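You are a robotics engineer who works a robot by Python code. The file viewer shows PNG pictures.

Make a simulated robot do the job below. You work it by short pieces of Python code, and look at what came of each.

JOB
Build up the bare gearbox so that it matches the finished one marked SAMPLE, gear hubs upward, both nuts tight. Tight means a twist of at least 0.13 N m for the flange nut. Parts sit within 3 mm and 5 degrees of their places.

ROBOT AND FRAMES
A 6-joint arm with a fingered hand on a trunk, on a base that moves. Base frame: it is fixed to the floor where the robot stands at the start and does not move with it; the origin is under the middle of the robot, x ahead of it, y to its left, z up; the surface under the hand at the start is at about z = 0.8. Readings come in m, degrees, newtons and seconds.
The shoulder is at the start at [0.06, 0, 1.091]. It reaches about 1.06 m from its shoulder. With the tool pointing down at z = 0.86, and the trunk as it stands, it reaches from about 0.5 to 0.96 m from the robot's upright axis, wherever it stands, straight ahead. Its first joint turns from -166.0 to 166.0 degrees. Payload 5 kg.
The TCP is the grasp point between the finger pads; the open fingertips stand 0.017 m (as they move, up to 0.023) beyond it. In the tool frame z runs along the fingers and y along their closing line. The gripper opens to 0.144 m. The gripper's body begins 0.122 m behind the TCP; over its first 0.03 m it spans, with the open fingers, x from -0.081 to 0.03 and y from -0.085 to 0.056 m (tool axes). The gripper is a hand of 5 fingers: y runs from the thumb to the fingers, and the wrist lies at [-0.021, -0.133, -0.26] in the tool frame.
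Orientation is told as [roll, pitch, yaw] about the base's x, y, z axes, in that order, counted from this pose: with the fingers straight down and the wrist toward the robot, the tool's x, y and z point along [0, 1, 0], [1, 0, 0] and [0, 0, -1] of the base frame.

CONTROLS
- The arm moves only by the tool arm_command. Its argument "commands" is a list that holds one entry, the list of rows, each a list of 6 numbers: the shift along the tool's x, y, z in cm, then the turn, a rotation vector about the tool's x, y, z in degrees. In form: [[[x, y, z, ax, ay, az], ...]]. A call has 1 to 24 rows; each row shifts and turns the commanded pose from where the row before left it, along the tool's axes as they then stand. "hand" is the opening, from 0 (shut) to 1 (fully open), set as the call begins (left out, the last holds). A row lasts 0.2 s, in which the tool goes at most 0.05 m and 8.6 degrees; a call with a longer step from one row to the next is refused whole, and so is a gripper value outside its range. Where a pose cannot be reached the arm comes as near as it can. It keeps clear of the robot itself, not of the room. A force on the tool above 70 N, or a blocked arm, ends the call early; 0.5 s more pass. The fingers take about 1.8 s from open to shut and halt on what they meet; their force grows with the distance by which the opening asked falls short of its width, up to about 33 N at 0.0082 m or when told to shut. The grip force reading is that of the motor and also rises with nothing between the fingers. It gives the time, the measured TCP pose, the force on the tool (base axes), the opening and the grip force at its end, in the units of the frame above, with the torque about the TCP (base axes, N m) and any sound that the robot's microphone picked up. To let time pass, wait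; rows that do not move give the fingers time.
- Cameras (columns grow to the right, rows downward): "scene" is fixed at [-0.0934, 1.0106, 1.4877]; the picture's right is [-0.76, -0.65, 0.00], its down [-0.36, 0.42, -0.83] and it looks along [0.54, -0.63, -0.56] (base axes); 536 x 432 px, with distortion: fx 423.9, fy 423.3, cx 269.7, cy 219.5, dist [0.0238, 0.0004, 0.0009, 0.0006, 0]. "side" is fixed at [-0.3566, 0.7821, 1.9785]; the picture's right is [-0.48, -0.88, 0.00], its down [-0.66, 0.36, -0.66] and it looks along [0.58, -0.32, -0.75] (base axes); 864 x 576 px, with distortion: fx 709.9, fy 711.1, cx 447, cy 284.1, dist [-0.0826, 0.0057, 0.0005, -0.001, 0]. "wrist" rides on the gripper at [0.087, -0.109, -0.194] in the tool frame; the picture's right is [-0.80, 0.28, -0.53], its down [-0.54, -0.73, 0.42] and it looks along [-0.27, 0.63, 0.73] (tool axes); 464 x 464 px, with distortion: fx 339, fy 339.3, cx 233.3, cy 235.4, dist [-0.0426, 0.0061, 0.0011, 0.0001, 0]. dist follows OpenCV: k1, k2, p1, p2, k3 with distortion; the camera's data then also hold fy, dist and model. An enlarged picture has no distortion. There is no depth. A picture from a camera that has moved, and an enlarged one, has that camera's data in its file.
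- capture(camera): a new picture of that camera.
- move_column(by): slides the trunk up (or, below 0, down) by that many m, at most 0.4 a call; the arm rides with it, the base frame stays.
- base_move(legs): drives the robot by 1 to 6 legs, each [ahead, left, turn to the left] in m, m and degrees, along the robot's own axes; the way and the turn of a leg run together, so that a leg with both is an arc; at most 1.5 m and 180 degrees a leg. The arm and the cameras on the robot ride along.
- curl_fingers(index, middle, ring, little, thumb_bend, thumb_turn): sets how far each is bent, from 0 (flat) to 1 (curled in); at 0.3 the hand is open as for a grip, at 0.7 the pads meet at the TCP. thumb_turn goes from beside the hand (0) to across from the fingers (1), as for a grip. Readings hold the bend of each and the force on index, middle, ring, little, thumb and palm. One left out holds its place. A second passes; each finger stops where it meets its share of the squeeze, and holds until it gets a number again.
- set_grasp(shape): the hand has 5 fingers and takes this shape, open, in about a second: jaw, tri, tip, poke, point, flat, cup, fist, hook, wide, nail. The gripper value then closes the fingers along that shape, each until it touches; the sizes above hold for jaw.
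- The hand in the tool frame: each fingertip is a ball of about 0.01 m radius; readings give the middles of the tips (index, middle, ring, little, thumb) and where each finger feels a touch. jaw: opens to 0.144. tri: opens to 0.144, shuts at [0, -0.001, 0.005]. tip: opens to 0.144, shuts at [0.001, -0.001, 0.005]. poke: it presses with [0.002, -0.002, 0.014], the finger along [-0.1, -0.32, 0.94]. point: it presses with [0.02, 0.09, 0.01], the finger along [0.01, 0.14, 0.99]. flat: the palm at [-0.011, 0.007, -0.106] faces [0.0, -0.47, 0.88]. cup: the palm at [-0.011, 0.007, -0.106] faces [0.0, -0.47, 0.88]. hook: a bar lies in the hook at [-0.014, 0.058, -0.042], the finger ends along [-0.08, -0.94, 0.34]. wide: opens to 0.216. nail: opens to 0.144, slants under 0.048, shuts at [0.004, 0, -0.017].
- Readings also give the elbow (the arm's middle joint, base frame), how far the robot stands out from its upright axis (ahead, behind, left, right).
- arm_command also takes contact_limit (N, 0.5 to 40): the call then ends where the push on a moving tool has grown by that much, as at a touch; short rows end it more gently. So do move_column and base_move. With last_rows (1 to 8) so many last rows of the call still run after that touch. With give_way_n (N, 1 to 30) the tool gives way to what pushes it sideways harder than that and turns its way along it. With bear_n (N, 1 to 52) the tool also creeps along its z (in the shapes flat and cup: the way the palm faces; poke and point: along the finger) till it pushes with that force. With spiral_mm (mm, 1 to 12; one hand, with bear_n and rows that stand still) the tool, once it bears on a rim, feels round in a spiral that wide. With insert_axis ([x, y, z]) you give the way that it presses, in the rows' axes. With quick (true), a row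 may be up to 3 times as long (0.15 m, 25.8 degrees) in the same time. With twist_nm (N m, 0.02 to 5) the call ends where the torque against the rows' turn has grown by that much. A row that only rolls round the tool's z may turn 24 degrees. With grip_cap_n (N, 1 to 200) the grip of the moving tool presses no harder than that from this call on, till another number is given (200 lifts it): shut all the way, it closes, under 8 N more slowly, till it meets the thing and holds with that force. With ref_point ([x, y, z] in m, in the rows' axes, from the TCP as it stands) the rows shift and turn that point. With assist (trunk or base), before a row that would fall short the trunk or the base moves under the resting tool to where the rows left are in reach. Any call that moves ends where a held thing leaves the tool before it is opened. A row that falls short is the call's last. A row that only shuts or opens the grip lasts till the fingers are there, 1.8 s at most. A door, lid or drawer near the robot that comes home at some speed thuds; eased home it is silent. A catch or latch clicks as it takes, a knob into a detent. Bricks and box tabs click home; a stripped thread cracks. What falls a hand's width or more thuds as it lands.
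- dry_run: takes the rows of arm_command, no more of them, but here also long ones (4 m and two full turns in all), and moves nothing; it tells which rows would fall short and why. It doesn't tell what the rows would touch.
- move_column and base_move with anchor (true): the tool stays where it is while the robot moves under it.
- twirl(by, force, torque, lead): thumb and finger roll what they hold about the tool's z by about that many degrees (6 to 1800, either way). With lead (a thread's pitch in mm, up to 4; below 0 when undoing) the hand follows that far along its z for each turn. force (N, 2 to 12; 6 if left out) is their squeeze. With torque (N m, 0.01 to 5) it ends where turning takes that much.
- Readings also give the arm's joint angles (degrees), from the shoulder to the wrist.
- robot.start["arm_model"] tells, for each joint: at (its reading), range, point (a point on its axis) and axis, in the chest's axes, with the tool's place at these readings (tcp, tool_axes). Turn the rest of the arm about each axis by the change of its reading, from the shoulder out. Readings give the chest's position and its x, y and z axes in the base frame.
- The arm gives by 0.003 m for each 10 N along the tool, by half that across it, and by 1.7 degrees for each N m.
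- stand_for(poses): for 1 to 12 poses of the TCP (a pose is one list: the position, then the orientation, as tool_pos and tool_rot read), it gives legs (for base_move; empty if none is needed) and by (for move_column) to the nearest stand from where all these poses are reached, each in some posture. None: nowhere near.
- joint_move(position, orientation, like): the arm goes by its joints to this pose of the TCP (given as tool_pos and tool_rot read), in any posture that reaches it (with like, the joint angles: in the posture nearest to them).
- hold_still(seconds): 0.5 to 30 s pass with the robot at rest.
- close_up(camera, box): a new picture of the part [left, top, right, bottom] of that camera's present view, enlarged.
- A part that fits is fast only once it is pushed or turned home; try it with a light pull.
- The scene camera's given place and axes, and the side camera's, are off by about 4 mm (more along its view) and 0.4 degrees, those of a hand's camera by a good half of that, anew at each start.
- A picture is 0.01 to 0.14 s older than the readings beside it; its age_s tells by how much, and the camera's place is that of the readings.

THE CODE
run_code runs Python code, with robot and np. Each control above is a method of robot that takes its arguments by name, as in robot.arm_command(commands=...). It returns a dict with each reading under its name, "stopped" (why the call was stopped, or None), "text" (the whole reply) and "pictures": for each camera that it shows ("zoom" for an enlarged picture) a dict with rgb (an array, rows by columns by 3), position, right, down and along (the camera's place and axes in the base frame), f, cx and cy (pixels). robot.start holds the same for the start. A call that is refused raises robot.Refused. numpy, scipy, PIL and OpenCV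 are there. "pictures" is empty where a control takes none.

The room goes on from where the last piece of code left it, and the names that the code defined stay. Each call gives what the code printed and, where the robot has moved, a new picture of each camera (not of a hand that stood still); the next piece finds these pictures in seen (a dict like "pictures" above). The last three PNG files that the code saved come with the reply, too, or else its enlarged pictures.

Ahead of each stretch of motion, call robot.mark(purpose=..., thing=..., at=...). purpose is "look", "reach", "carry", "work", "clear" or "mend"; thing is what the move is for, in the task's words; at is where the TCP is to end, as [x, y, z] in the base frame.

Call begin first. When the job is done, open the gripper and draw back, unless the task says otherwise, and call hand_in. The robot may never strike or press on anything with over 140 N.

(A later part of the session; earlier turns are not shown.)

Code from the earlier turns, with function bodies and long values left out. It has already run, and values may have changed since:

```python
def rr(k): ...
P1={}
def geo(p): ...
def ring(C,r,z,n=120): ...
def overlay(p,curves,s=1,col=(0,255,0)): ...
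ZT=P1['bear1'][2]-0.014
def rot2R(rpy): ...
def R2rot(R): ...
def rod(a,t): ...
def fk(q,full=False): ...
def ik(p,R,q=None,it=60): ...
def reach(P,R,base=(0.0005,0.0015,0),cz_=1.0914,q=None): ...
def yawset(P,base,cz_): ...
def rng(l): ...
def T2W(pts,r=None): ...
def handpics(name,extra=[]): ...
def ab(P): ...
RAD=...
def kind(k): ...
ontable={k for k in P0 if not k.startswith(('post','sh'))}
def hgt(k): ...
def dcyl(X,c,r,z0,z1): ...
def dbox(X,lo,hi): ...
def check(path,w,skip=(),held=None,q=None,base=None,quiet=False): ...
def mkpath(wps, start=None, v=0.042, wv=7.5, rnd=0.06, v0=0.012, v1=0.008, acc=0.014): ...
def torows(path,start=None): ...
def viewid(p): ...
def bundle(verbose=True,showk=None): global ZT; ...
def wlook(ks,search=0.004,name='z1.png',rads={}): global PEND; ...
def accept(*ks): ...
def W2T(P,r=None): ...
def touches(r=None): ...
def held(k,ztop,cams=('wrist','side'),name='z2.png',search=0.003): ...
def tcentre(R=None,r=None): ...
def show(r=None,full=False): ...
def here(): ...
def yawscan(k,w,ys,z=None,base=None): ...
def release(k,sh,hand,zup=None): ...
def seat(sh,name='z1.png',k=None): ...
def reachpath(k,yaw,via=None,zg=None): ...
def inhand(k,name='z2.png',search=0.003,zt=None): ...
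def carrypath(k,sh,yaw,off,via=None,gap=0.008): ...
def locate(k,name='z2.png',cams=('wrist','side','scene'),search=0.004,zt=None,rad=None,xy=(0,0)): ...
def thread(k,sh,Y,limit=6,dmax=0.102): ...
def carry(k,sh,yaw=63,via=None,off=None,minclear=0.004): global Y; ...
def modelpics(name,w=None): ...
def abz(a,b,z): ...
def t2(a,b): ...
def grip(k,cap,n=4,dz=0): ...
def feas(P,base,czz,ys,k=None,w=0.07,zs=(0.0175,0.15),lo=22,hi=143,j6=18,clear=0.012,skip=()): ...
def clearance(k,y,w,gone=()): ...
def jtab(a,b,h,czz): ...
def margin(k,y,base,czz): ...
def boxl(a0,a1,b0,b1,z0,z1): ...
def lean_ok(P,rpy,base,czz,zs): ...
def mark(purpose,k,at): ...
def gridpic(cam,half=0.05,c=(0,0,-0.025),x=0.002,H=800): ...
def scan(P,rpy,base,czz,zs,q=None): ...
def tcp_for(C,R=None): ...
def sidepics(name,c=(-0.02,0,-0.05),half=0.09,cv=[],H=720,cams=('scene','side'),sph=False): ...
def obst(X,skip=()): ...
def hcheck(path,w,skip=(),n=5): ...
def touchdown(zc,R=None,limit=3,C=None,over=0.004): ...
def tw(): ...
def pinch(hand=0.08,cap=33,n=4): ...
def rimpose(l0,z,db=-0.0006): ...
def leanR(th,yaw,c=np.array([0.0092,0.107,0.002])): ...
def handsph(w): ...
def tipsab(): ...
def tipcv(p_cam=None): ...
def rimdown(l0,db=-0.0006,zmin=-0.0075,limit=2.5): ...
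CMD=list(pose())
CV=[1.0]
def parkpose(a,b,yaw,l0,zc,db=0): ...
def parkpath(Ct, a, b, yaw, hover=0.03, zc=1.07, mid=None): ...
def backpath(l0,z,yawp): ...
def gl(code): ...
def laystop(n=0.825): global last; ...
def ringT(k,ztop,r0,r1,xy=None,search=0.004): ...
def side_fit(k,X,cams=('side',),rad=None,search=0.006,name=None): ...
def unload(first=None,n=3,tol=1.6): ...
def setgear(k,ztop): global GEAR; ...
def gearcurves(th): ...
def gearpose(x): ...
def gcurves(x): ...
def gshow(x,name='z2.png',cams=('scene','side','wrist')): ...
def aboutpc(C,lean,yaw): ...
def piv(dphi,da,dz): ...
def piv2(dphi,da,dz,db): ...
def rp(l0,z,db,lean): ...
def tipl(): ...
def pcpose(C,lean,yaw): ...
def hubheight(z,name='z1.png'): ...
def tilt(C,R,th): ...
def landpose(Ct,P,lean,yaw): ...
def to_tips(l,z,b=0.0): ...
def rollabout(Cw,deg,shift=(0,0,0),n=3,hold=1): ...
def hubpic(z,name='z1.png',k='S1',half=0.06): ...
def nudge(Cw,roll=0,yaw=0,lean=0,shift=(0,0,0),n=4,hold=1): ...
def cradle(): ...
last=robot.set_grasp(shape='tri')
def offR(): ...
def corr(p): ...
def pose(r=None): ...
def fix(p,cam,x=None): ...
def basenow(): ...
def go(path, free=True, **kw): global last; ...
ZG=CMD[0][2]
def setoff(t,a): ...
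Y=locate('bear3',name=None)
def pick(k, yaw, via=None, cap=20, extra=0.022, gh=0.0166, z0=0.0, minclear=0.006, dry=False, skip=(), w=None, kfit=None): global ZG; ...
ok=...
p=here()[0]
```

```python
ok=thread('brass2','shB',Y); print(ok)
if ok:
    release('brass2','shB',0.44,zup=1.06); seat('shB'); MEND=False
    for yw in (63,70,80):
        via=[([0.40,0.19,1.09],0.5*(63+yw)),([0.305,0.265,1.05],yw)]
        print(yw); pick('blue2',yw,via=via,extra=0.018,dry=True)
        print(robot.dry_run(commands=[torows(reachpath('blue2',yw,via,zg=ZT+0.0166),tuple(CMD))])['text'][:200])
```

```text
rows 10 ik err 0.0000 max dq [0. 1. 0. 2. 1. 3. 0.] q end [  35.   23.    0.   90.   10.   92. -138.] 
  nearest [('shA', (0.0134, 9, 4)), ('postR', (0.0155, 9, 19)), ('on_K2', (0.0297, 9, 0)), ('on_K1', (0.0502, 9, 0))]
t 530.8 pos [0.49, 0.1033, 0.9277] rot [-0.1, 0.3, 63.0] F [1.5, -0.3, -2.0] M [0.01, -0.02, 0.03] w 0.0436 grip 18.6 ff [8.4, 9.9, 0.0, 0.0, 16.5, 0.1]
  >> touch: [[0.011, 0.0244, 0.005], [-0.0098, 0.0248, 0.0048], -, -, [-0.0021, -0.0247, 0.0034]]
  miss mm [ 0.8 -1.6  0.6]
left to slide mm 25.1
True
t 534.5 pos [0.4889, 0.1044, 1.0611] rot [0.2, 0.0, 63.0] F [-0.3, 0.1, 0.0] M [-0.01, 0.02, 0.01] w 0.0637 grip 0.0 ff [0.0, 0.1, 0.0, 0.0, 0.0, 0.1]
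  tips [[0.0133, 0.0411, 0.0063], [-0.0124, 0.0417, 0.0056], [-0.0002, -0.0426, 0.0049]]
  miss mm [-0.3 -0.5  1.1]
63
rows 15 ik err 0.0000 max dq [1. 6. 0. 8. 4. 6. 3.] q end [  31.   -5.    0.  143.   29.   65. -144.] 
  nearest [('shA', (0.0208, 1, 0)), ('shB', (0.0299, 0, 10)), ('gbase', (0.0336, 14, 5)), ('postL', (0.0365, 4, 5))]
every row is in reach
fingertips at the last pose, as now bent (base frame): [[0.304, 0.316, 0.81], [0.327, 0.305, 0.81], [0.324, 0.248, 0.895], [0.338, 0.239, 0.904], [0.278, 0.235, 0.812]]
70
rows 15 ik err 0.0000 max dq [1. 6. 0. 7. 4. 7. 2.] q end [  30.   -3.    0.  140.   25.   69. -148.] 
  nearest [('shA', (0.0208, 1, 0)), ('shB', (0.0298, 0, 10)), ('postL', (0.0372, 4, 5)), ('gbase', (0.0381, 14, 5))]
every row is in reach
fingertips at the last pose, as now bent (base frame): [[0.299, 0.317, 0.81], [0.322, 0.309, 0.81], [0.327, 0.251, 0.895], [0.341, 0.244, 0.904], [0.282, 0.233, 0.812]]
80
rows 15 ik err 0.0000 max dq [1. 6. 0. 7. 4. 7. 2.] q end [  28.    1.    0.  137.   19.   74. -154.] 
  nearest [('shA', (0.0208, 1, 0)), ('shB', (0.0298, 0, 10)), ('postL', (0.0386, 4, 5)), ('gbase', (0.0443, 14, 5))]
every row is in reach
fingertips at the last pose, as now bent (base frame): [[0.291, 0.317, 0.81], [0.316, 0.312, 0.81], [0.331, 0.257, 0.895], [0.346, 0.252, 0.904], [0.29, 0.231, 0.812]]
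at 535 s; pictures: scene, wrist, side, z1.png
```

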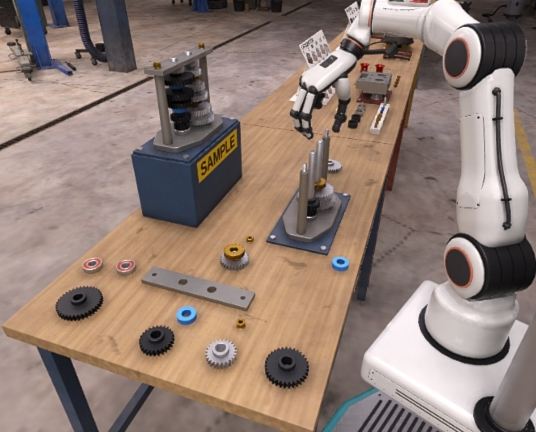

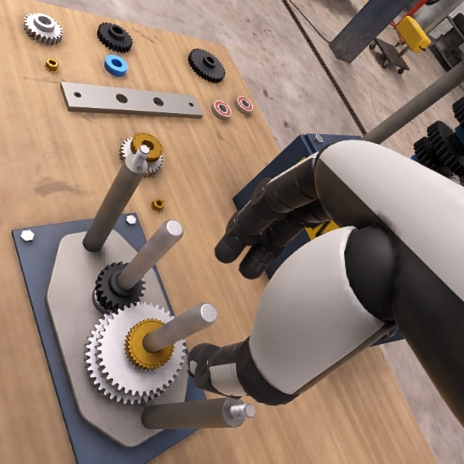

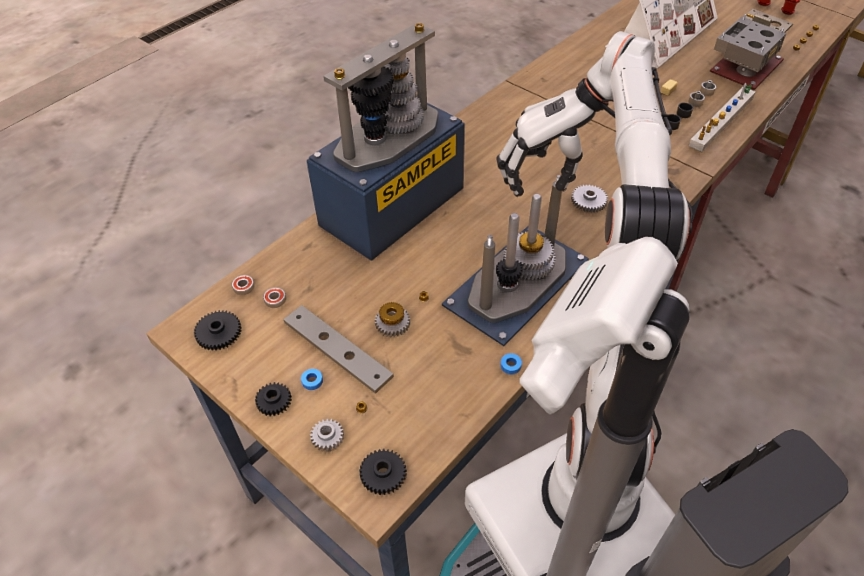

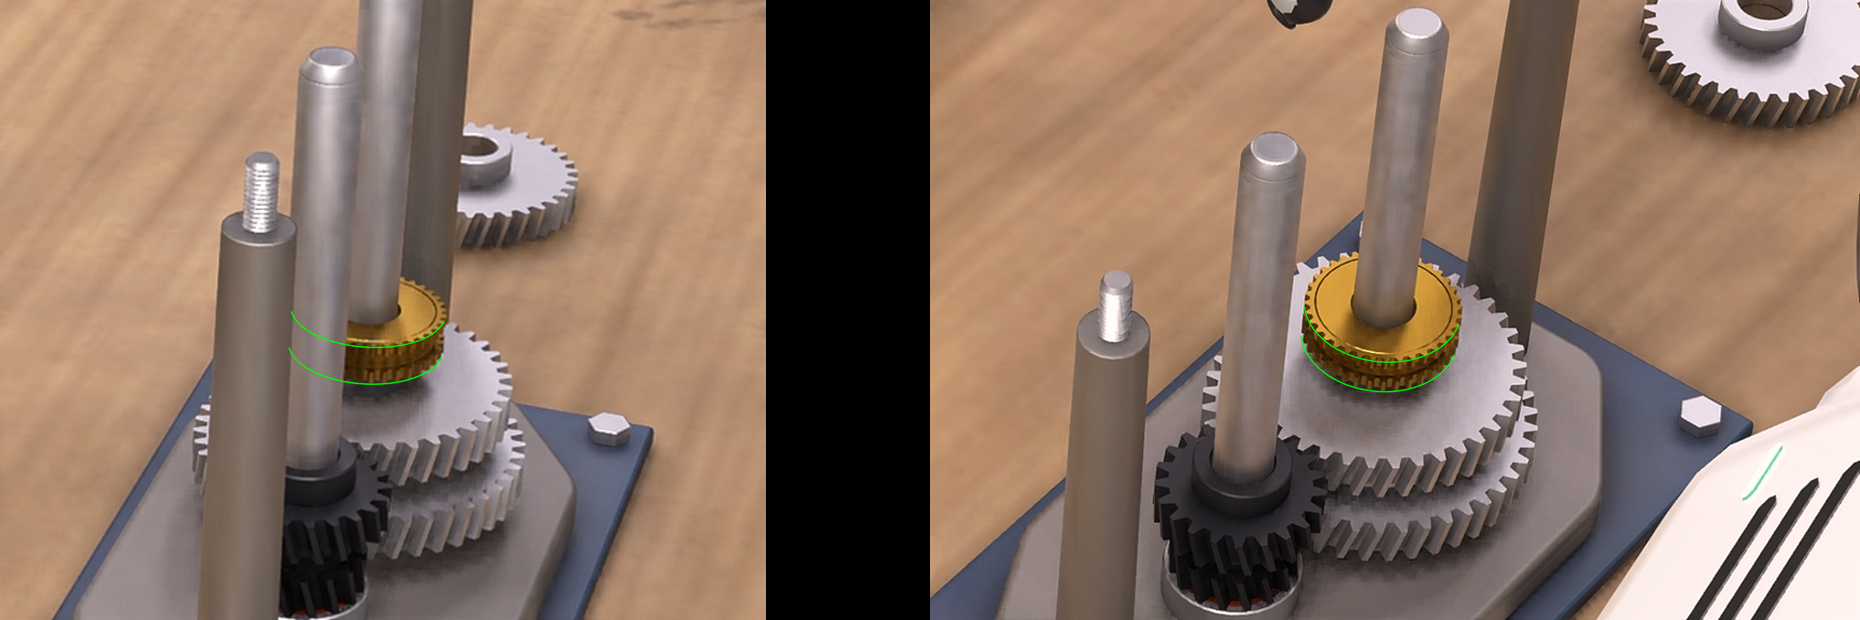

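```python
yw=74; via=[([0.40,0.19,1.09],0.5*(63+yw)),([0.305,0.265,1.05],yw)]
ok=pick('blue2',yw,via=via,cap=18,extra=0.018); print(ok)
if ok:
    p=here()[0]; via=[([p[0]+0.004,p[1],1.0],yw),([0.35,0.24,1.085],70)]
    print(robot.dry_run(commands=[torows(carrypath('blue2','shA',63,np.zeros(3),via),tuple(CMD))])['text'][:60])
    carry('blue2','shA',yaw=63,via=via,off=np.array([-0.0005,0.0003,0]),minclear=0.0005)
```

```text
rows 15 ik err 0.0000 max dq [1. 6. 0. 7. 4. 7. 2.] q end [  29.   -1.    0.  139.   23.   71. -151.] 
  nearest [('shA', (0.0208, 1, 0)), ('shB', (0.0298, 0, 10)), ('postL', (0.0377, 4, 5)), ('gbase', (0.0406, 14, 5))]
t 538.0 pos [0.2951, 0.2739, 0.8162] rot [0.0, 0.0, 74.2] F [-0.4, 0.0, 2.2] M [0.01, 0.02, 0.0] w 0.058 grip 0.1 ff [0.8, 0.0, 0.1, 0.0, 1.3, 0.0]
  tips [[0.0116, 0.04, 0.0064], [-0.0118, 0.0403, 0.0047], [0.0002, -0.0405, 0.0046]]
  >> touch: [[0.0184, 0.0426, 0.0181], -, -, -, [0.0052, -0.0461, 0.0185]]
  miss mm [-0.7  0.6 -0.5]
in tool mm [-1.6  0.4  2.3] [10.3, 20.9]
t 540.5 pos [0.2971, 0.2729, 0.8183] rot [0.0, -0.1, 74.2] F [-1.2, 1.0, 4.5] M [0.03, 0.06, -0.03] w 0.0339 grip 18.0 ff [5.7, 7.4, 0.0, 0.0, 14.1, 0.0]
  tips [[0.0122, 0.0254, 0.0047], [-0.0128, 0.0259, 0.0052], [0.0013, -0.0284, 0.0044]]
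  >> mean force: [-0.22, 0.11, 1.3]
  >> touch: [[0.0092, 0.0177, 0.006], [-0.0111, 0.0188, 0.0056], -, -, [-0.0002, -0.0214, 0.0057]]
  miss mm [ 1.6 -0.6  1.8]
touch centre mm [-2.  -0.3] radius 21.2
True
every row is in reach
fingertips at the last pose, as now be
rows 14 ik err 0.0000 max dq [0. 6. 0. 8. 4. 7. 3.] q end [  30.    9.    0.   90.    5.  102. -130.] 
  nearest [('shA', (0.0028, 13, 42)), ('gbase', (0.024, 0, 43)), ('postL', (0.0354, 13, 0)), ('boltNL', (0.0384, 0, 43))]
t 544.4 pos [0.4643, 0.1759, 1.0534] rot [0.0, 0.0, 63.3] F [0.3, 0.5, -1.0] M [-0.04, -0.03, -0.02] w 0.0332 grip 18.0 ff [7.0, 9.3, 0.0, 0.0, 15.3, 0.0]
  >> touch: [[0.0092, 0.0167, 0.0043], [-0.0108, 0.0193, 0.0055], -, -, [-0.0016, -0.0199, 0.0039]]
  miss mm [-0.1 -0.1  0. ]
located [0.467  0.1735 1.0502] in tool mm [-2.4  0.1  3.2] ['wrist', 'side', 'scene'] [0.3 0.1 0.2]
off shaft mm [ 1.6 -1.1 21.1]
at 544 s; pictures: scene, wrist, side, z2.png
```

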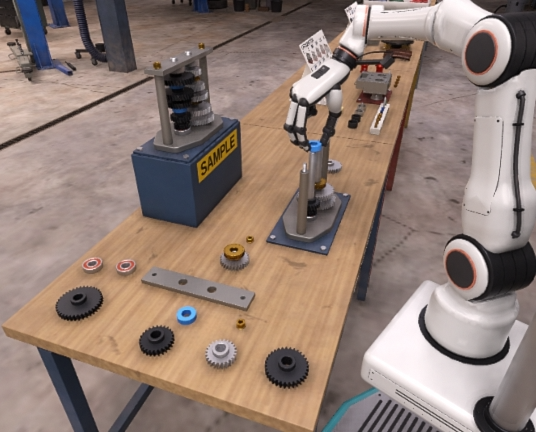

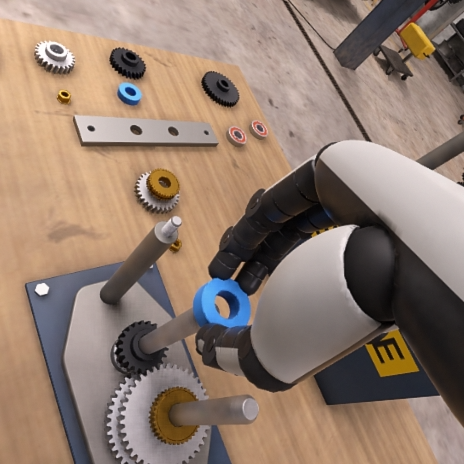

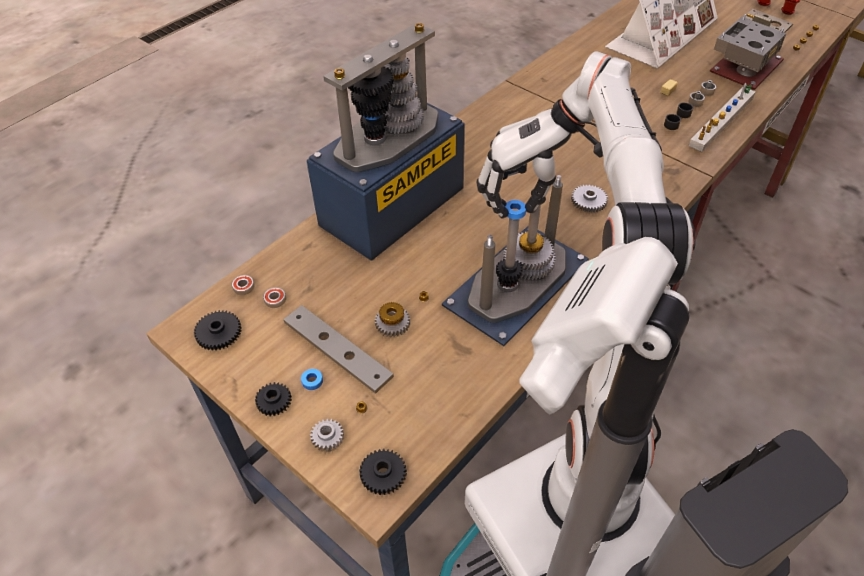

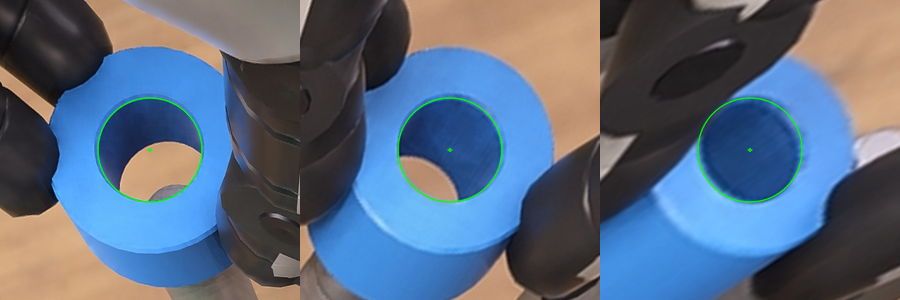

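```python
ok=thread('blue2','shA',Y); print(ok)
if ok:
    release('blue2','shA',0.37,zup=1.06); seat('shA')
    X=side_fit('S3',P1['S3'],cams=('side',),name='z2.png'); P1['S3']=X[0]
    pick('S3',-3,via=[([0.53,0.03,1.09],28),([0.60,-0.12,1.05],0)],extra=0.018,dry=True)
```

```text
rows 10 ik err 0.0000 max dq [0. 1. 0. 2. 1. 3. 1.] q end [  30.   13.    0.  103.   15.   85. -134.] 
  nearest [('postL', (0.0147, 8, 2)), ('shB', (0.0172, 8, 19)), ('on_brass2', (0.0274, 9, 10)), ('on_S2', (0.0312, 9, 10))]
t 550.1 pos [0.4629, 0.1763, 0.9274] rot [0.0, 0.1, 63.3] F [1.0, -2.2, 0.1] M [-0.01, 0.0, -0.04] w 0.0332 grip 17.8 ff [6.2, 9.1, 0.0, 0.1, 15.4, 0.0]
  >> touch: [[0.0095, 0.0172, 0.0049], [-0.0104, 0.018, 0.0057], -, -, [-0.0011, -0.0197, 0.0039]]
  miss mm [ 0.1 -0.8  0.3]
left to slide mm 20.1
True
t 553.0 pos [0.4635, 0.177, 1.0608] rot [0.0, 0.0, 63.3] F [0.2, -0.6, -0.4] M [0.03, 0.04, 0.02] w 0.0528 grip 0.2 ff [0.1, 0.1, 0.1, 0.0, 0.1, 0.0]
  tips [[0.0114, 0.0361, 0.0059], [-0.0116, 0.0374, 0.0061], [0.0002, -0.038, 0.0036]]
  miss mm [ 0.7 -0.1  0.8]
side S3 [ 0.619  -0.1639  0.8251] [ 0.5 -0.1  0. ]
rows 18 ik err 0.0000 max dq [2. 4. 0. 5. 3. 4. 7.] q end [ 44.  50.   0.  62.  21.  51. -75.] 
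  nearest [('shA', (0.0378, 1, 0)), ('shB', (0.0399, 1, 10)), ('postL', (0.0415, 0, 0)), ('postR', (0.0557, 5, 10))]
at 553 s; pictures: scene, wrist, side, z1.png, z2.png
```

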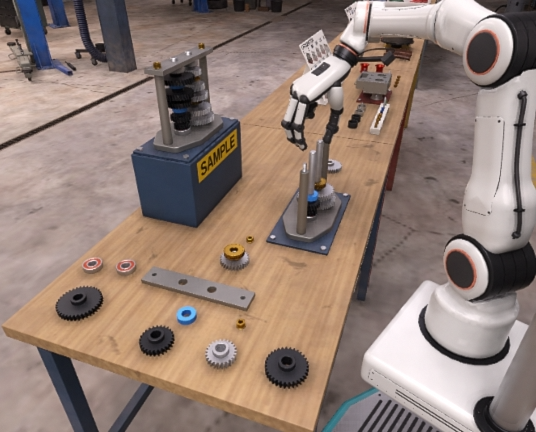

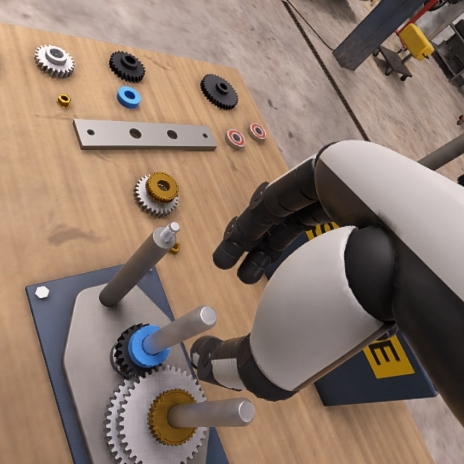

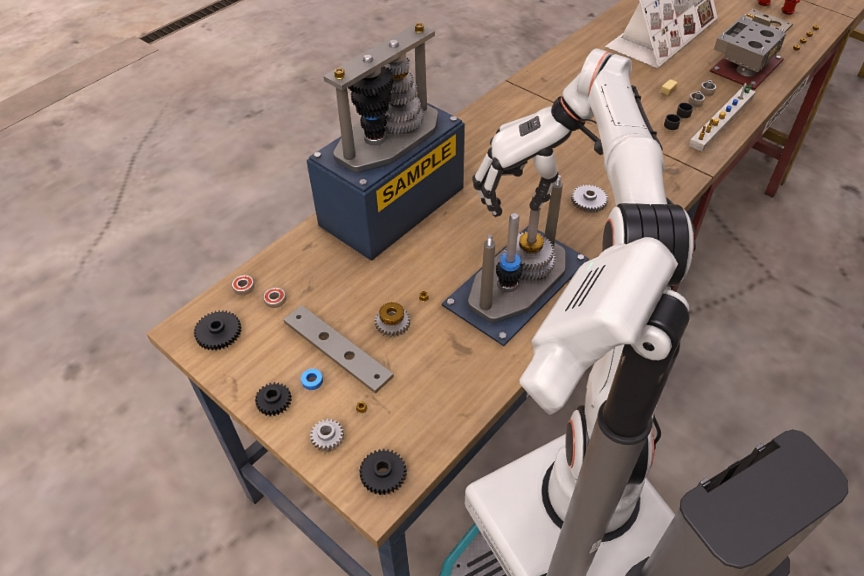

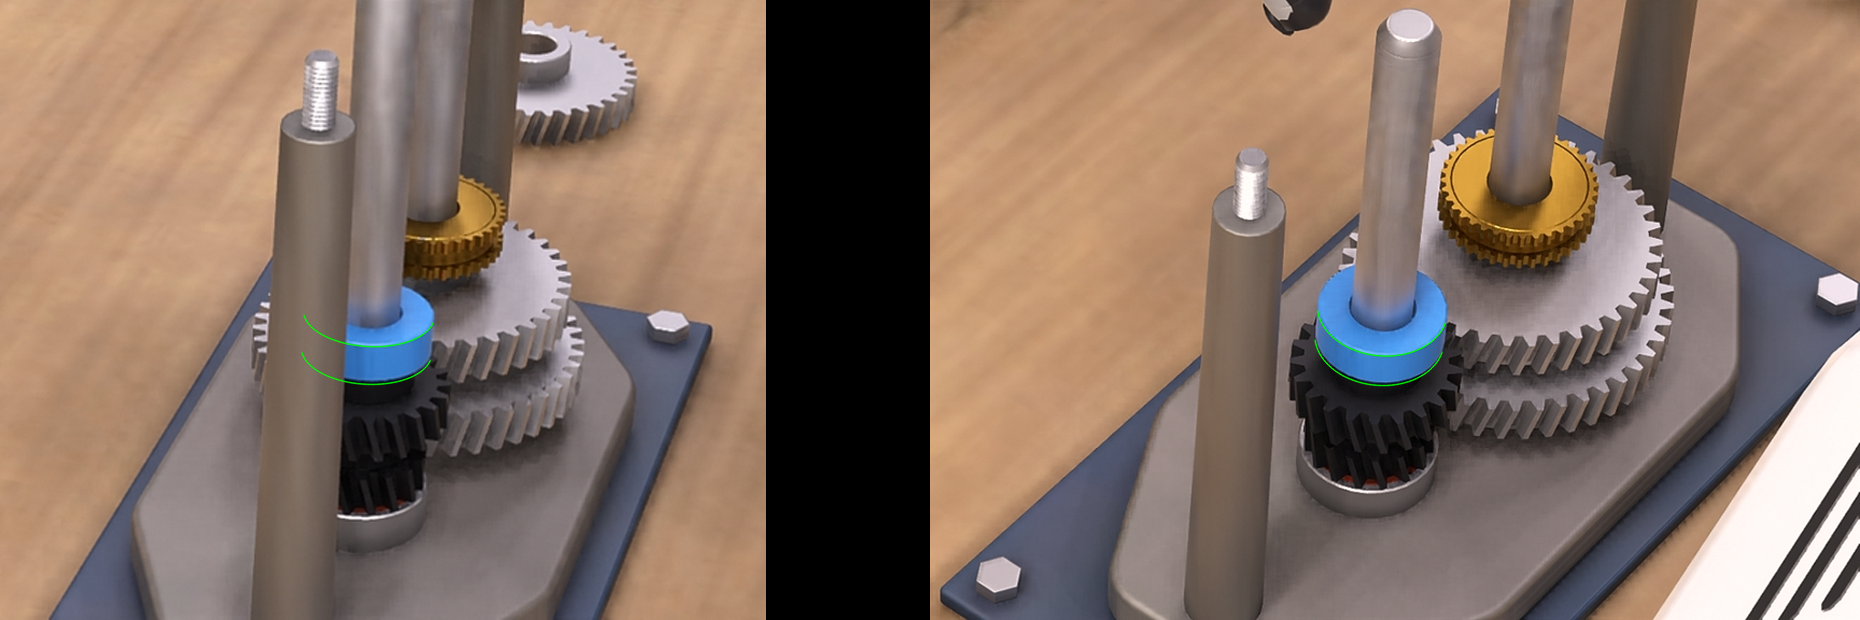

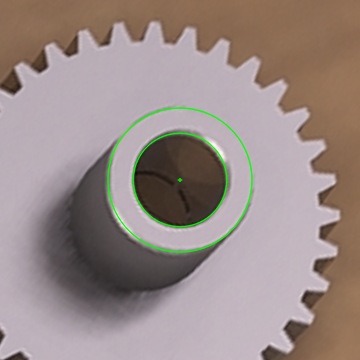

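```python
MEND=True
ok=pick('S3',-3,via=[([0.53,0.03,1.09],28),([0.60,-0.12,1.05],0)],cap=28,extra=0.018); print(ok)
if ok:
    p=here()[0]
    carry('S3','shB',yaw=63,via=[([p[0],p[1],0.98],-3),([0.595,-0.11,1.085],4),([0.53,0.02,1.085],38)],off=np.array([-0.0012,0,0]),minclear=0.002)
```

```text
rows 18 ik err 0.0000 max dq [2. 4. 0. 5. 3. 4. 7.] q end [ 44.  50.   0.  62.  21.  51. -75.] 
  nearest [('shA', (0.0378, 1, 0)), ('shB', (0.0399, 1, 10)), ('postL', (0.0415, 0, 0)), ('postR', (0.0557, 5, 10))]
t 557.0 pos [0.6211, -0.1623, 0.8171] rot [0.0, -0.3, -2.7] F [0.0, 0.5, 2.9] M [-0.08, -0.17, 0.08] w 0.1066 grip 0.0 ff [0.0, 3.2, 0.1, 0.1, 0.0, 0.0]
  tips [[0.0117, 0.0632, 0.006], [-0.0115, 0.0627, 0.006], [-0.0003, -0.0649, 0.0034]]
  >> touch: [-, [-0.0175, 0.0633, 0.0165], -, -, -]
  miss mm [ 0.9 -0.6  0.4]
in tool mm [-0.8 -0.4 -8.1] [10.3, 11.1, 15.5, 16.5]
t 558.5 pos [0.6198, -0.1624, 0.8178] rot [0.2, 0.0, -2.9] F [-1.8, 1.0, 3.6] M [0.04, 0.07, -0.01] w 0.0734 grip 27.9 ff [14.5, 12.4, 0.0, 0.0, 29.7, 0.0]
  tips [[0.0118, 0.0475, 0.0059], [-0.013, 0.048, 0.005], [-0.0007, -0.0487, 0.0038]]
  >> mean force: [-0.77, 0.23, 3.01]
  >> touch: [[0.0114, 0.0417, 0.0069], [-0.0104, 0.0394, 0.0055], -, -, [-0.0001, -0.0417, 0.0045]]
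  miss mm [-0.8 -0.4  1. ]
touch centre mm [4.8 0.1] radius 42.1
True
rows 19 ik err 0.0000 max dq [1. 4. 0. 5. 3. 5. 8.] q end [  35.   19.    0.   77.    1.  109. -136.] 
  nearest [('shB', (0.0205, 18, 43)), ('shA', (0.0208, 18, 37)), ('postR', (0.0292, 18, 45)), ('postL', (0.094, 18, 0))]
t 562.7 pos [0.492, 0.1067, 1.0554] rot [0.3, 0.2, 63.1] F [-0.5, 0.3, -5.8] M [0.01, 0.02, 0.03] w 0.0718 grip 27.3 ff [13.3, 13.0, 0.0, 0.0, 26.1, 0.0]
  >> touch: [[0.0106, 0.0412, 0.0055], [-0.0108, 0.0422, 0.0063], -, -, [-0.001, -0.0405, 0.004]]
  miss mm [1.7 0.3 1.4]
located [0.4931 0.1048 1.061 ] in tool mm [-1.   0.2 -5.6] ['wrist', 'side', 'scene'] [0.7 0.2 0.3]
off shaft mm [ 1.6  0.6 32. ]
at 563 s; pictures: scene, wrist, side, z2.png
```

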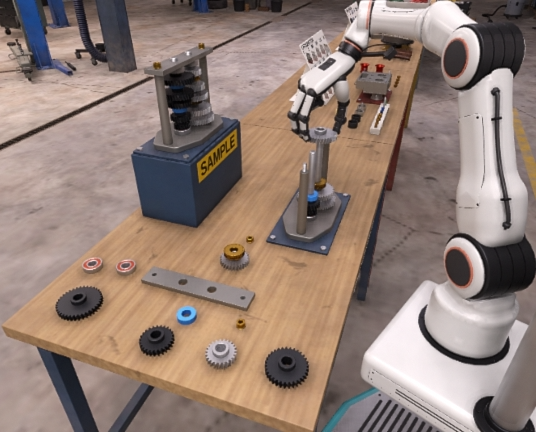

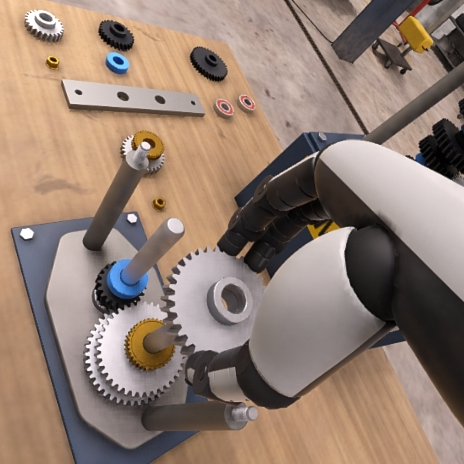

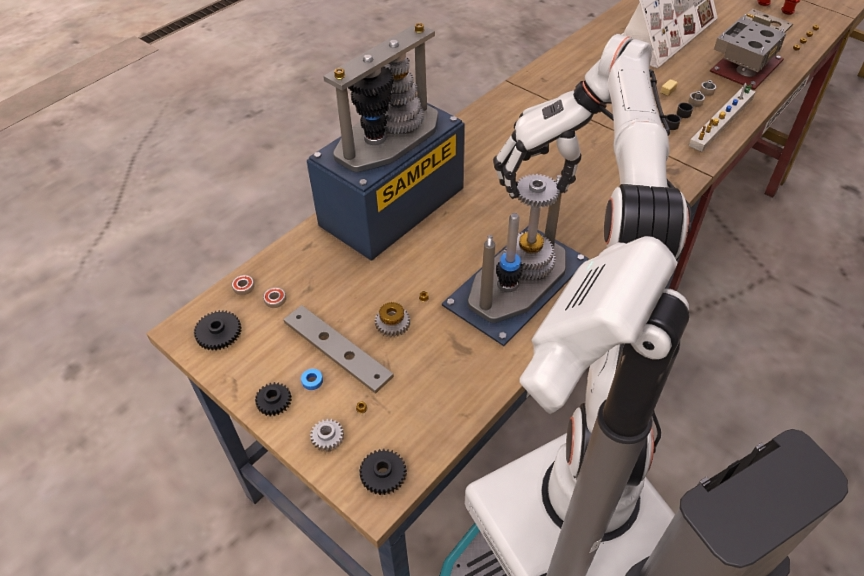

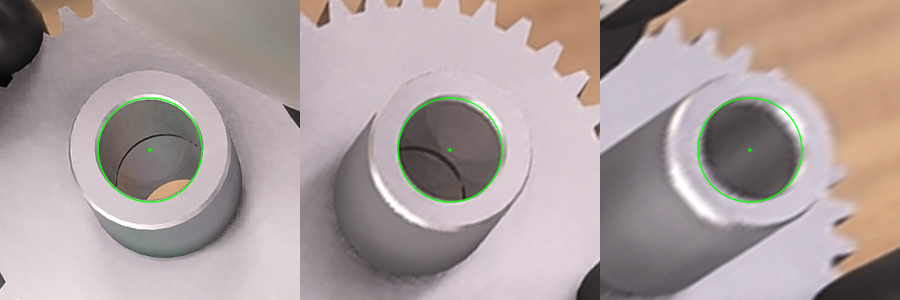

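```python
ok=thread('S3','shB',Y); print(ok)
if ok:
    release('S3','shB',0.62,zup=1.062); seat('shB'); MEND=False
    print(P1['K3'])
    for yw in (55,63,70,80): print(yw); pick('K3',yw,via=[([0.495,0.30,1.09],63),([0.46,0.60,1.03],yw)],extra=0.016,dry=True)
```

```text
rows 10 ik err 0.0000 max dq [0. 1. 0. 2. 1. 3. 0.] q end [  35.   23.    0.   90.   10.   92. -138.] 
  nearest [('shA', (0.0133, 9, 4)), ('on_blue2', (0.0141, 9, 0)), ('postR', (0.0165, 9, 19)), ('on_K2', (0.0274, 9, 0))]
t 565.6 pos [0.4902, 0.1058, 1.0089] rot [0.2, 0.1, 63.1] F [5.5, -1.5, -5.7] M [-0.03, -0.05, -0.03] w 0.0715 grip 28.1 ff [14.4, 14.5, 0.1, 0.1, 27.1, 0.0]
  >> touch: [[0.0101, 0.0402, 0.0054], [-0.0107, 0.0411, 0.0062], -, -, [-0.0009, -0.0409, 0.0044]]
  >> stopped in row 6: the force on the tool changed by as much as was asked; the commanded pose now lies on the row's line, as far along as the tool got
  miss mm [ 0.8 -0.2 81.8]
left to slide mm 86.3
False
at 566 s; pictures: scene, wrist, side
```

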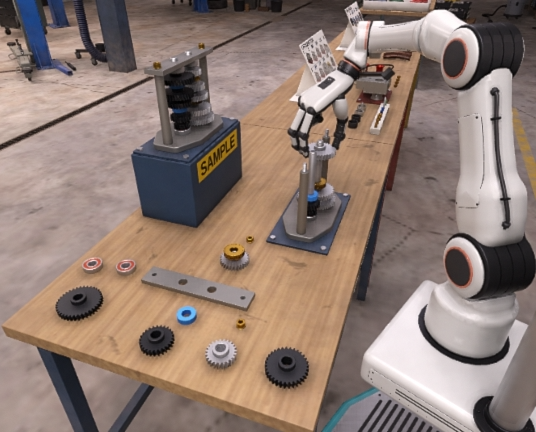

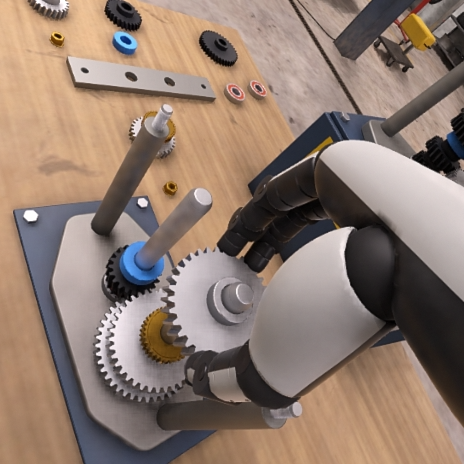

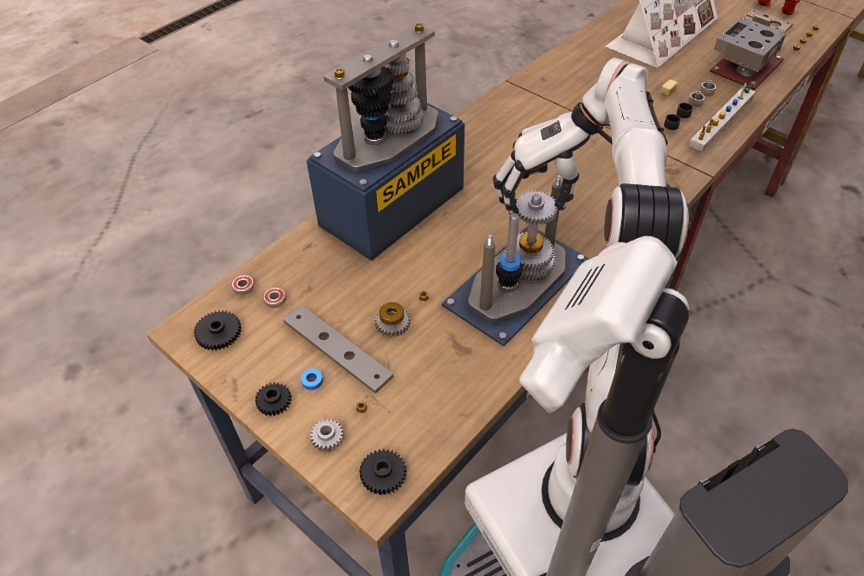

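```python
MEND=True
p,R=here(); e=np.array([p[0]+0.0011,p[1]-0.0003,0.9273])
mark('carry','S3',e)
go([(np.r_[e[:2],z],R) for z in (p[2]-0.006,p[2]-0.022,p[2]-0.042,p[2]-0.062,e[2])],free=False,contact_limit=9)
if not last['stopped']:
    release('S3','shB',0.62,zup=1.062); seat('shB'); MEND=False
    print(P1['K3'])
    for yw in (55,63,70,80): print(yw); pick('K3',yw,via=[([0.495,0.30,1.09],63),([0.46,0.60,1.03],yw)],extra=0.016,dry=True)
```

```text
t 569.4 pos [0.4903, 0.1055, 0.9279] rot [0.3, 0.1, 63.1] F [-0.7, -0.4, -6.8] M [0.01, -0.03, 0.0] w 0.0714 grip 28.0 ff [14.2, 14.6, 0.0, 0.0, 27.6, 0.0]
  >> touch: [[0.0098, 0.0401, 0.0062], [-0.0108, 0.0409, 0.006], -, -, [0.0007, -0.0412, 0.0041]]
  miss mm [-1.  -0.   0.6]
t 572.3 pos [0.4901, 0.1046, 1.062] rot [-0.4, -0.3, 63.3] F [-1.1, -0.4, -0.4] M [-0.01, 0.01, 0.0] w 0.0895 grip 0.0 ff [0.0, 0.1, 0.0, 0.0, 0.0, 0.1]
  tips [[0.0132, 0.0553, 0.0063], [-0.0131, 0.054, 0.0061], [-0.0001, -0.0562, 0.0041]]
  miss mm [-1.2 -0.9  0. ]
[0.45030943 0.71848071 0.82517663]
55
rows 22 ik err 0.0000 max dq [5. 3. 0. 3. 6. 6. 7.] q end [-36.  21.   0. 110.  35.  20. -60.] 
  nearest [('blue1', (0.0218, 20, 10)), ('shB', (0.0242, 1, 10)), ('shA', (0.0286, 0, 0)), ('postL', (0.0412, 5, 10))]
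63
rows 22 ik err 0.0000 max dq [5. 3. 0. 3. 6. 5. 6.] q end [-34.  22.   0. 108.  40.  27. -76.] 
  nearest [('blue1', (0.0149, 21, 10)), ('shB', (0.0242, 1, 10)), ('shA', (0.0286, 0, 0)), ('postL', (0.0414, 5, 10))]
70
rows 22 ik err 0.0000 max dq [5. 3. 0. 3. 6. 5. 5.] q end [-33.  24.   0. 106.  41.  33. -86.] 
  nearest [('blue1', (0.0093, 21, 10)), ('shB', (0.0242, 1, 10)), ('shA', (0.0286, 0, 0)), ('postL', (0.0415, 5, 10))]
80
rows 22 ik err 0.0000 max dq [5. 3. 0. 3. 5. 5. 5.] q end [-31.  26.   0. 102.  39.  42. -97.] 
  nearest [('blue1', (0.0027, 21, 10)), ('shB', (0.0242, 1, 10)), ('shA', (0.0286, 0, 0)), ('postL', (0.0417, 5, 10))]
at 572 s; pictures: scene, wrist, side, z1.png
```

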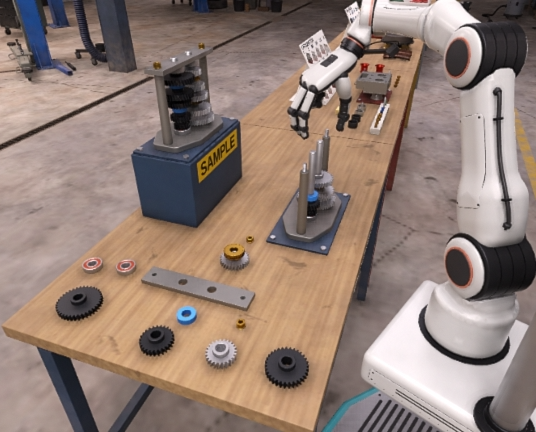

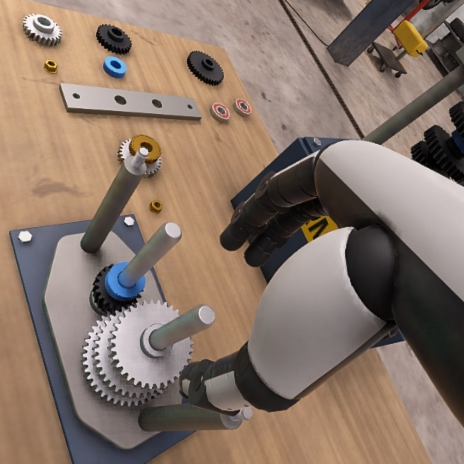

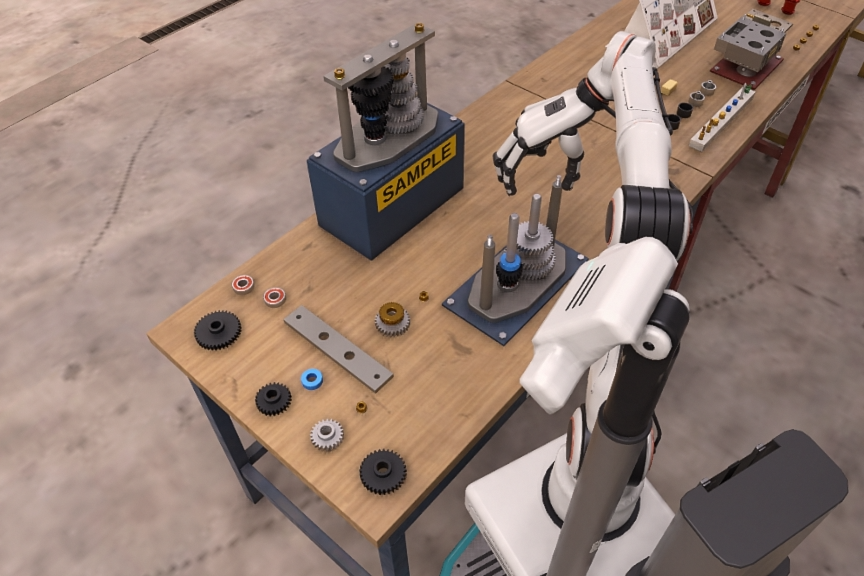

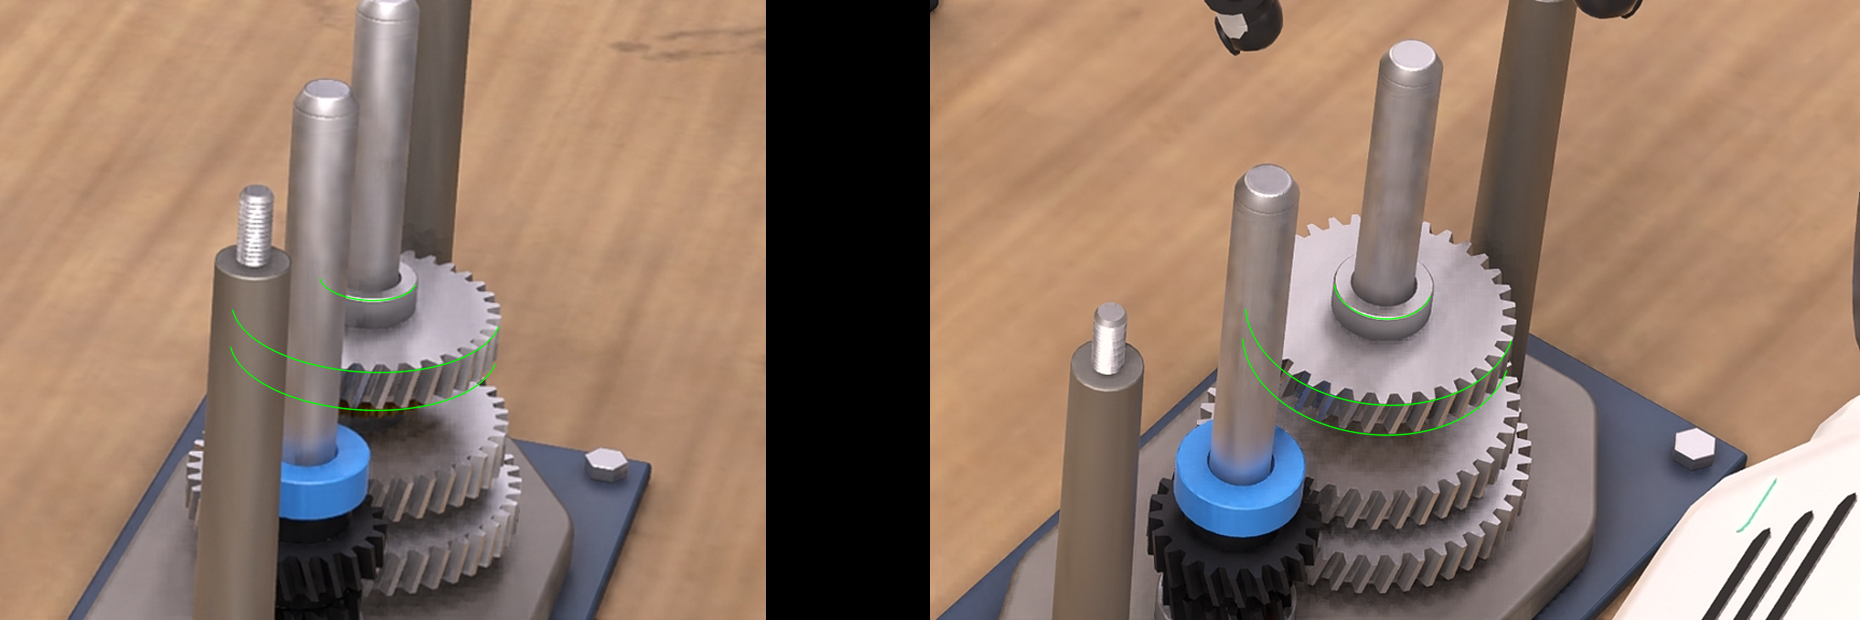

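```python
ok=pick('K3',63,via=[([0.495,0.30,1.09],63),([0.46,0.60,1.03],63)],cap=25,extra=0.016); print(ok)
if ok:
    p=here()[0]
    carry('K3','shA',yaw=55,via=[([p[0],p[1],0.96],63),([0.465,0.50,1.08],60)],off=np.array([-0.0008,0,0]),minclear=0.002)
```

```text
rows 22 ik err 0.0000 max dq [5. 3. 0. 3. 6. 5. 6.] q end [-34.  22.   0. 108.  40.  27. -76.] 
  nearest [('blue1', (0.0149, 21, 10)), ('shB', (0.0242, 1, 10)), ('shA', (0.0286, 0, 0)), ('postL', (0.0414, 5, 10))]
t 576.9 pos [0.4435, 0.7209, 0.8168] rot [-0.2, -0.1, 63.2] F [0.6, -0.3, 2.4] M [-0.04, 0.03, 0.03] w 0.0849 grip 0.0 ff [0.0, 1.2, 0.0, 0.0, 1.7, 0.0]
  tips [[0.0132, 0.0532, 0.0063], [-0.0126, 0.0517, 0.0056], [-0.0004, -0.0546, 0.0035]]
  >> touch: [-, [-0.0182, 0.0508, 0.0167], -, -, [0.0056, -0.0603, 0.0169]]
  miss mm [-3.6  1.1  0.1]
in tool mm [-5.6 -1.  -8.3] [10.3, 16.5]
False
at 577 s; pictures: scene, wrist, side, 1008_zoom.png
```

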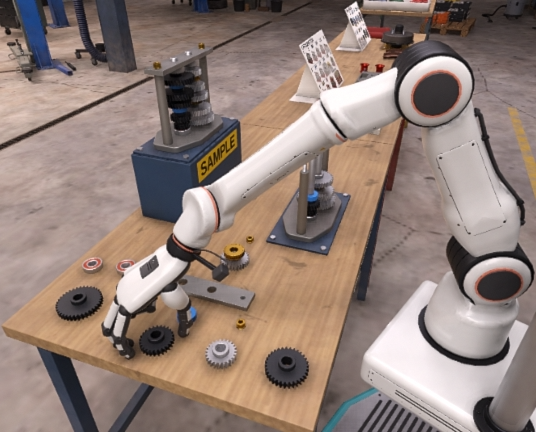

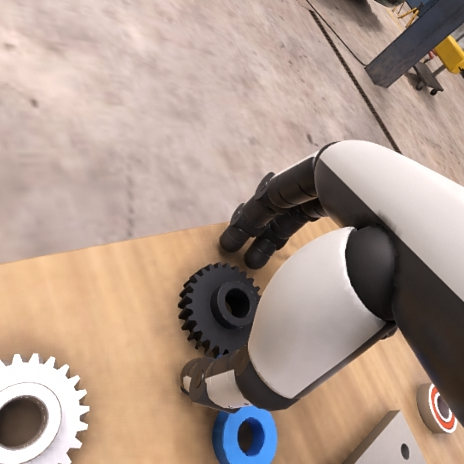

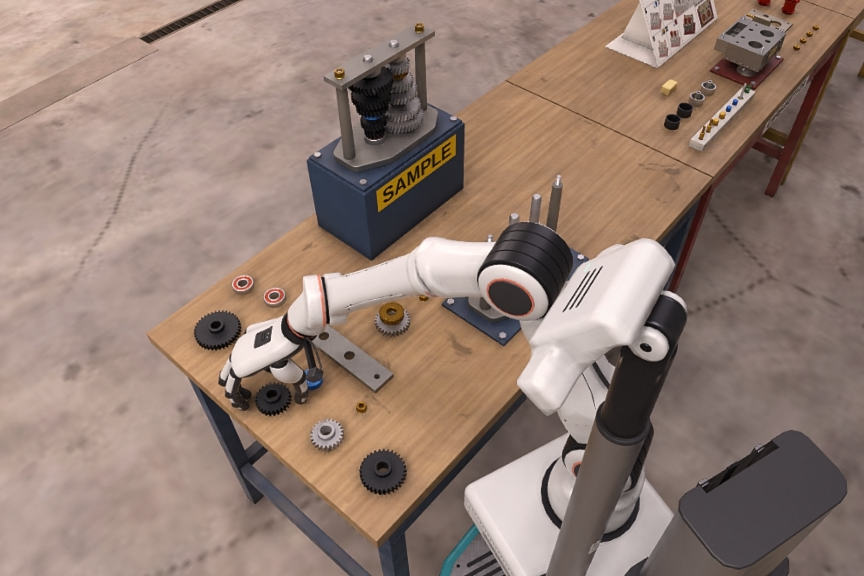

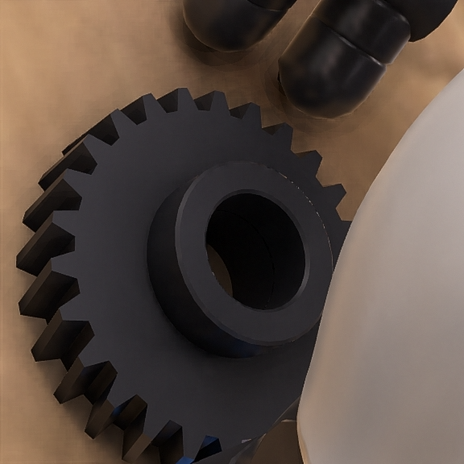

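```python
def gripc(k,cap,t,n=4):
    # close while shifting the hand onto the part's centre
    p,R=here(); d=R@np.array([t[0]+0.0008,t[1]+0.0003,0]); d[2]=0
    if np.linalg.norm(d)<0.0015: d*=0
    e=p+d+[0,0,0.0003]; mark('reach',k,e)
    go([(e,R)]*n,free=False,hand=max(0,(2*RAD[kind(k)]-0.028)/0.144),grip_cap_n=cap); ontable.discard(k)
    print('  touches',[x for x in last['touch'] if x is not None])
    return last['finger forces'][0]>3 and last['finger forces'][1]>3 and last['finger forces'][4]>6
def pick(k,yaw,via=None,cap=20,extra=0.022,gh=0.0168,z0=0.0,minclear=0.006,dry=False,skip=(),w=None,kfit=None):
    # z0: height of the part's underside over the table; gh: TCP over that underside
    global ZG
    w=2*RAD[kind(k)]+extra if w is None else w
    path=reachpath(k,yaw,via,zg=ZT+z0+gh); e,near,q=check(path,max(w,0.0),skip=(k,)+tuple(skip))
    if dry: return
    assert near[0][1][0]>minclear and e<1e-3
    mark('reach',k,path[-1][0]); go(path,hand=min(1,w/0.144))
    ZG=0.5*(CMD[0][2]+last['tool_pos'][2])-z0
    t=inhand(k,None,search=0.006) if kfit is None else inhand(kfit,None,search=0.006,zt=ZG-ZT-hgt(k)-hgt(kfit))
    if np.hypot(*t[:2])<0.007 and not last['stopped']: return gripc(k,cap,t)
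    return False
CMD[0],CMD[1]=pose(); CV[0]=1.0
ok=gripc('K3',25,np.array([-0.0056,-0.001,0])); print(ok)
if ok:
    p=here()[0]
    carry('K3','shA',yaw=55,via=[([p[0],p[1],0.96],63),([0.465,0.50,1.08],60)],off=np.array([-0.0008,0,0]),minclear=0.002)
```

```text
t 578.2 pos [0.4487, 0.7167, 0.8182] rot [0.0, 0.0, 63.1] F [0.4, -1.1, 3.1] M [-0.06, 0.07, -0.03] w 0.0544 grip 25.2 ff [11.7, 9.9, 0.0, 0.0, 23.5, 0.0]
  tips [[0.0134, 0.0355, 0.006], [-0.0125, 0.0346, 0.0046], [-0.0002, -0.0399, 0.0039]]
  >> mean force: [0.08, -1.1, 3.42]
  >> touch: [[0.0113, 0.0315, 0.0069], [-0.0103, 0.0279, 0.0051], -, -, [0.0012, -0.0343, 0.0059]]
  miss mm [ 1.2 -1.4  1.1]
  touches [[0.0113, 0.0315, 0.0069], [-0.0103, 0.0279, 0.0051], [0.0012, -0.0343, 0.0059]]
True
rows 22 ik err 0.0000 max dq [5. 3. 0. 3. 6. 5. 5.] q end [  31.    6.    0.   94.    9.   95. -122.] 
  nearest [('shA', (0.0118, 21, 43)), ('blue1', (0.017, 0, 10)), ('postL', (0.0312, 17, 50)), ('shB', (0.0324, 21, 45))]
t 583.1 pos [0.4679, 0.1757, 1.0528] rot [0.5, 0.2, 55.3] F [-0.1, 0.4, -3.6] M [0.04, -0.05, -0.02] w 0.0516 grip 24.9 ff [12.3, 11.2, 0.0, 0.0, 23.1, 0.0]
  >> touch: [[0.0105, 0.0294, 0.006], [-0.0111, 0.0269, 0.0059], -, -, [-0.0003, -0.0334, 0.0044]]
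  miss mm [ 3.6 -0.8 -1. ]
located [0.4678 0.1747 1.061 ] in tool mm [ 0.8  0.  -8.2] ['wrist', 'side', 'scene'] [0.6 0.  0.3]
off shaft mm [ 2.4  0.1 31.9]
at 583 s; pictures: scene, wrist, side, z2.png
```

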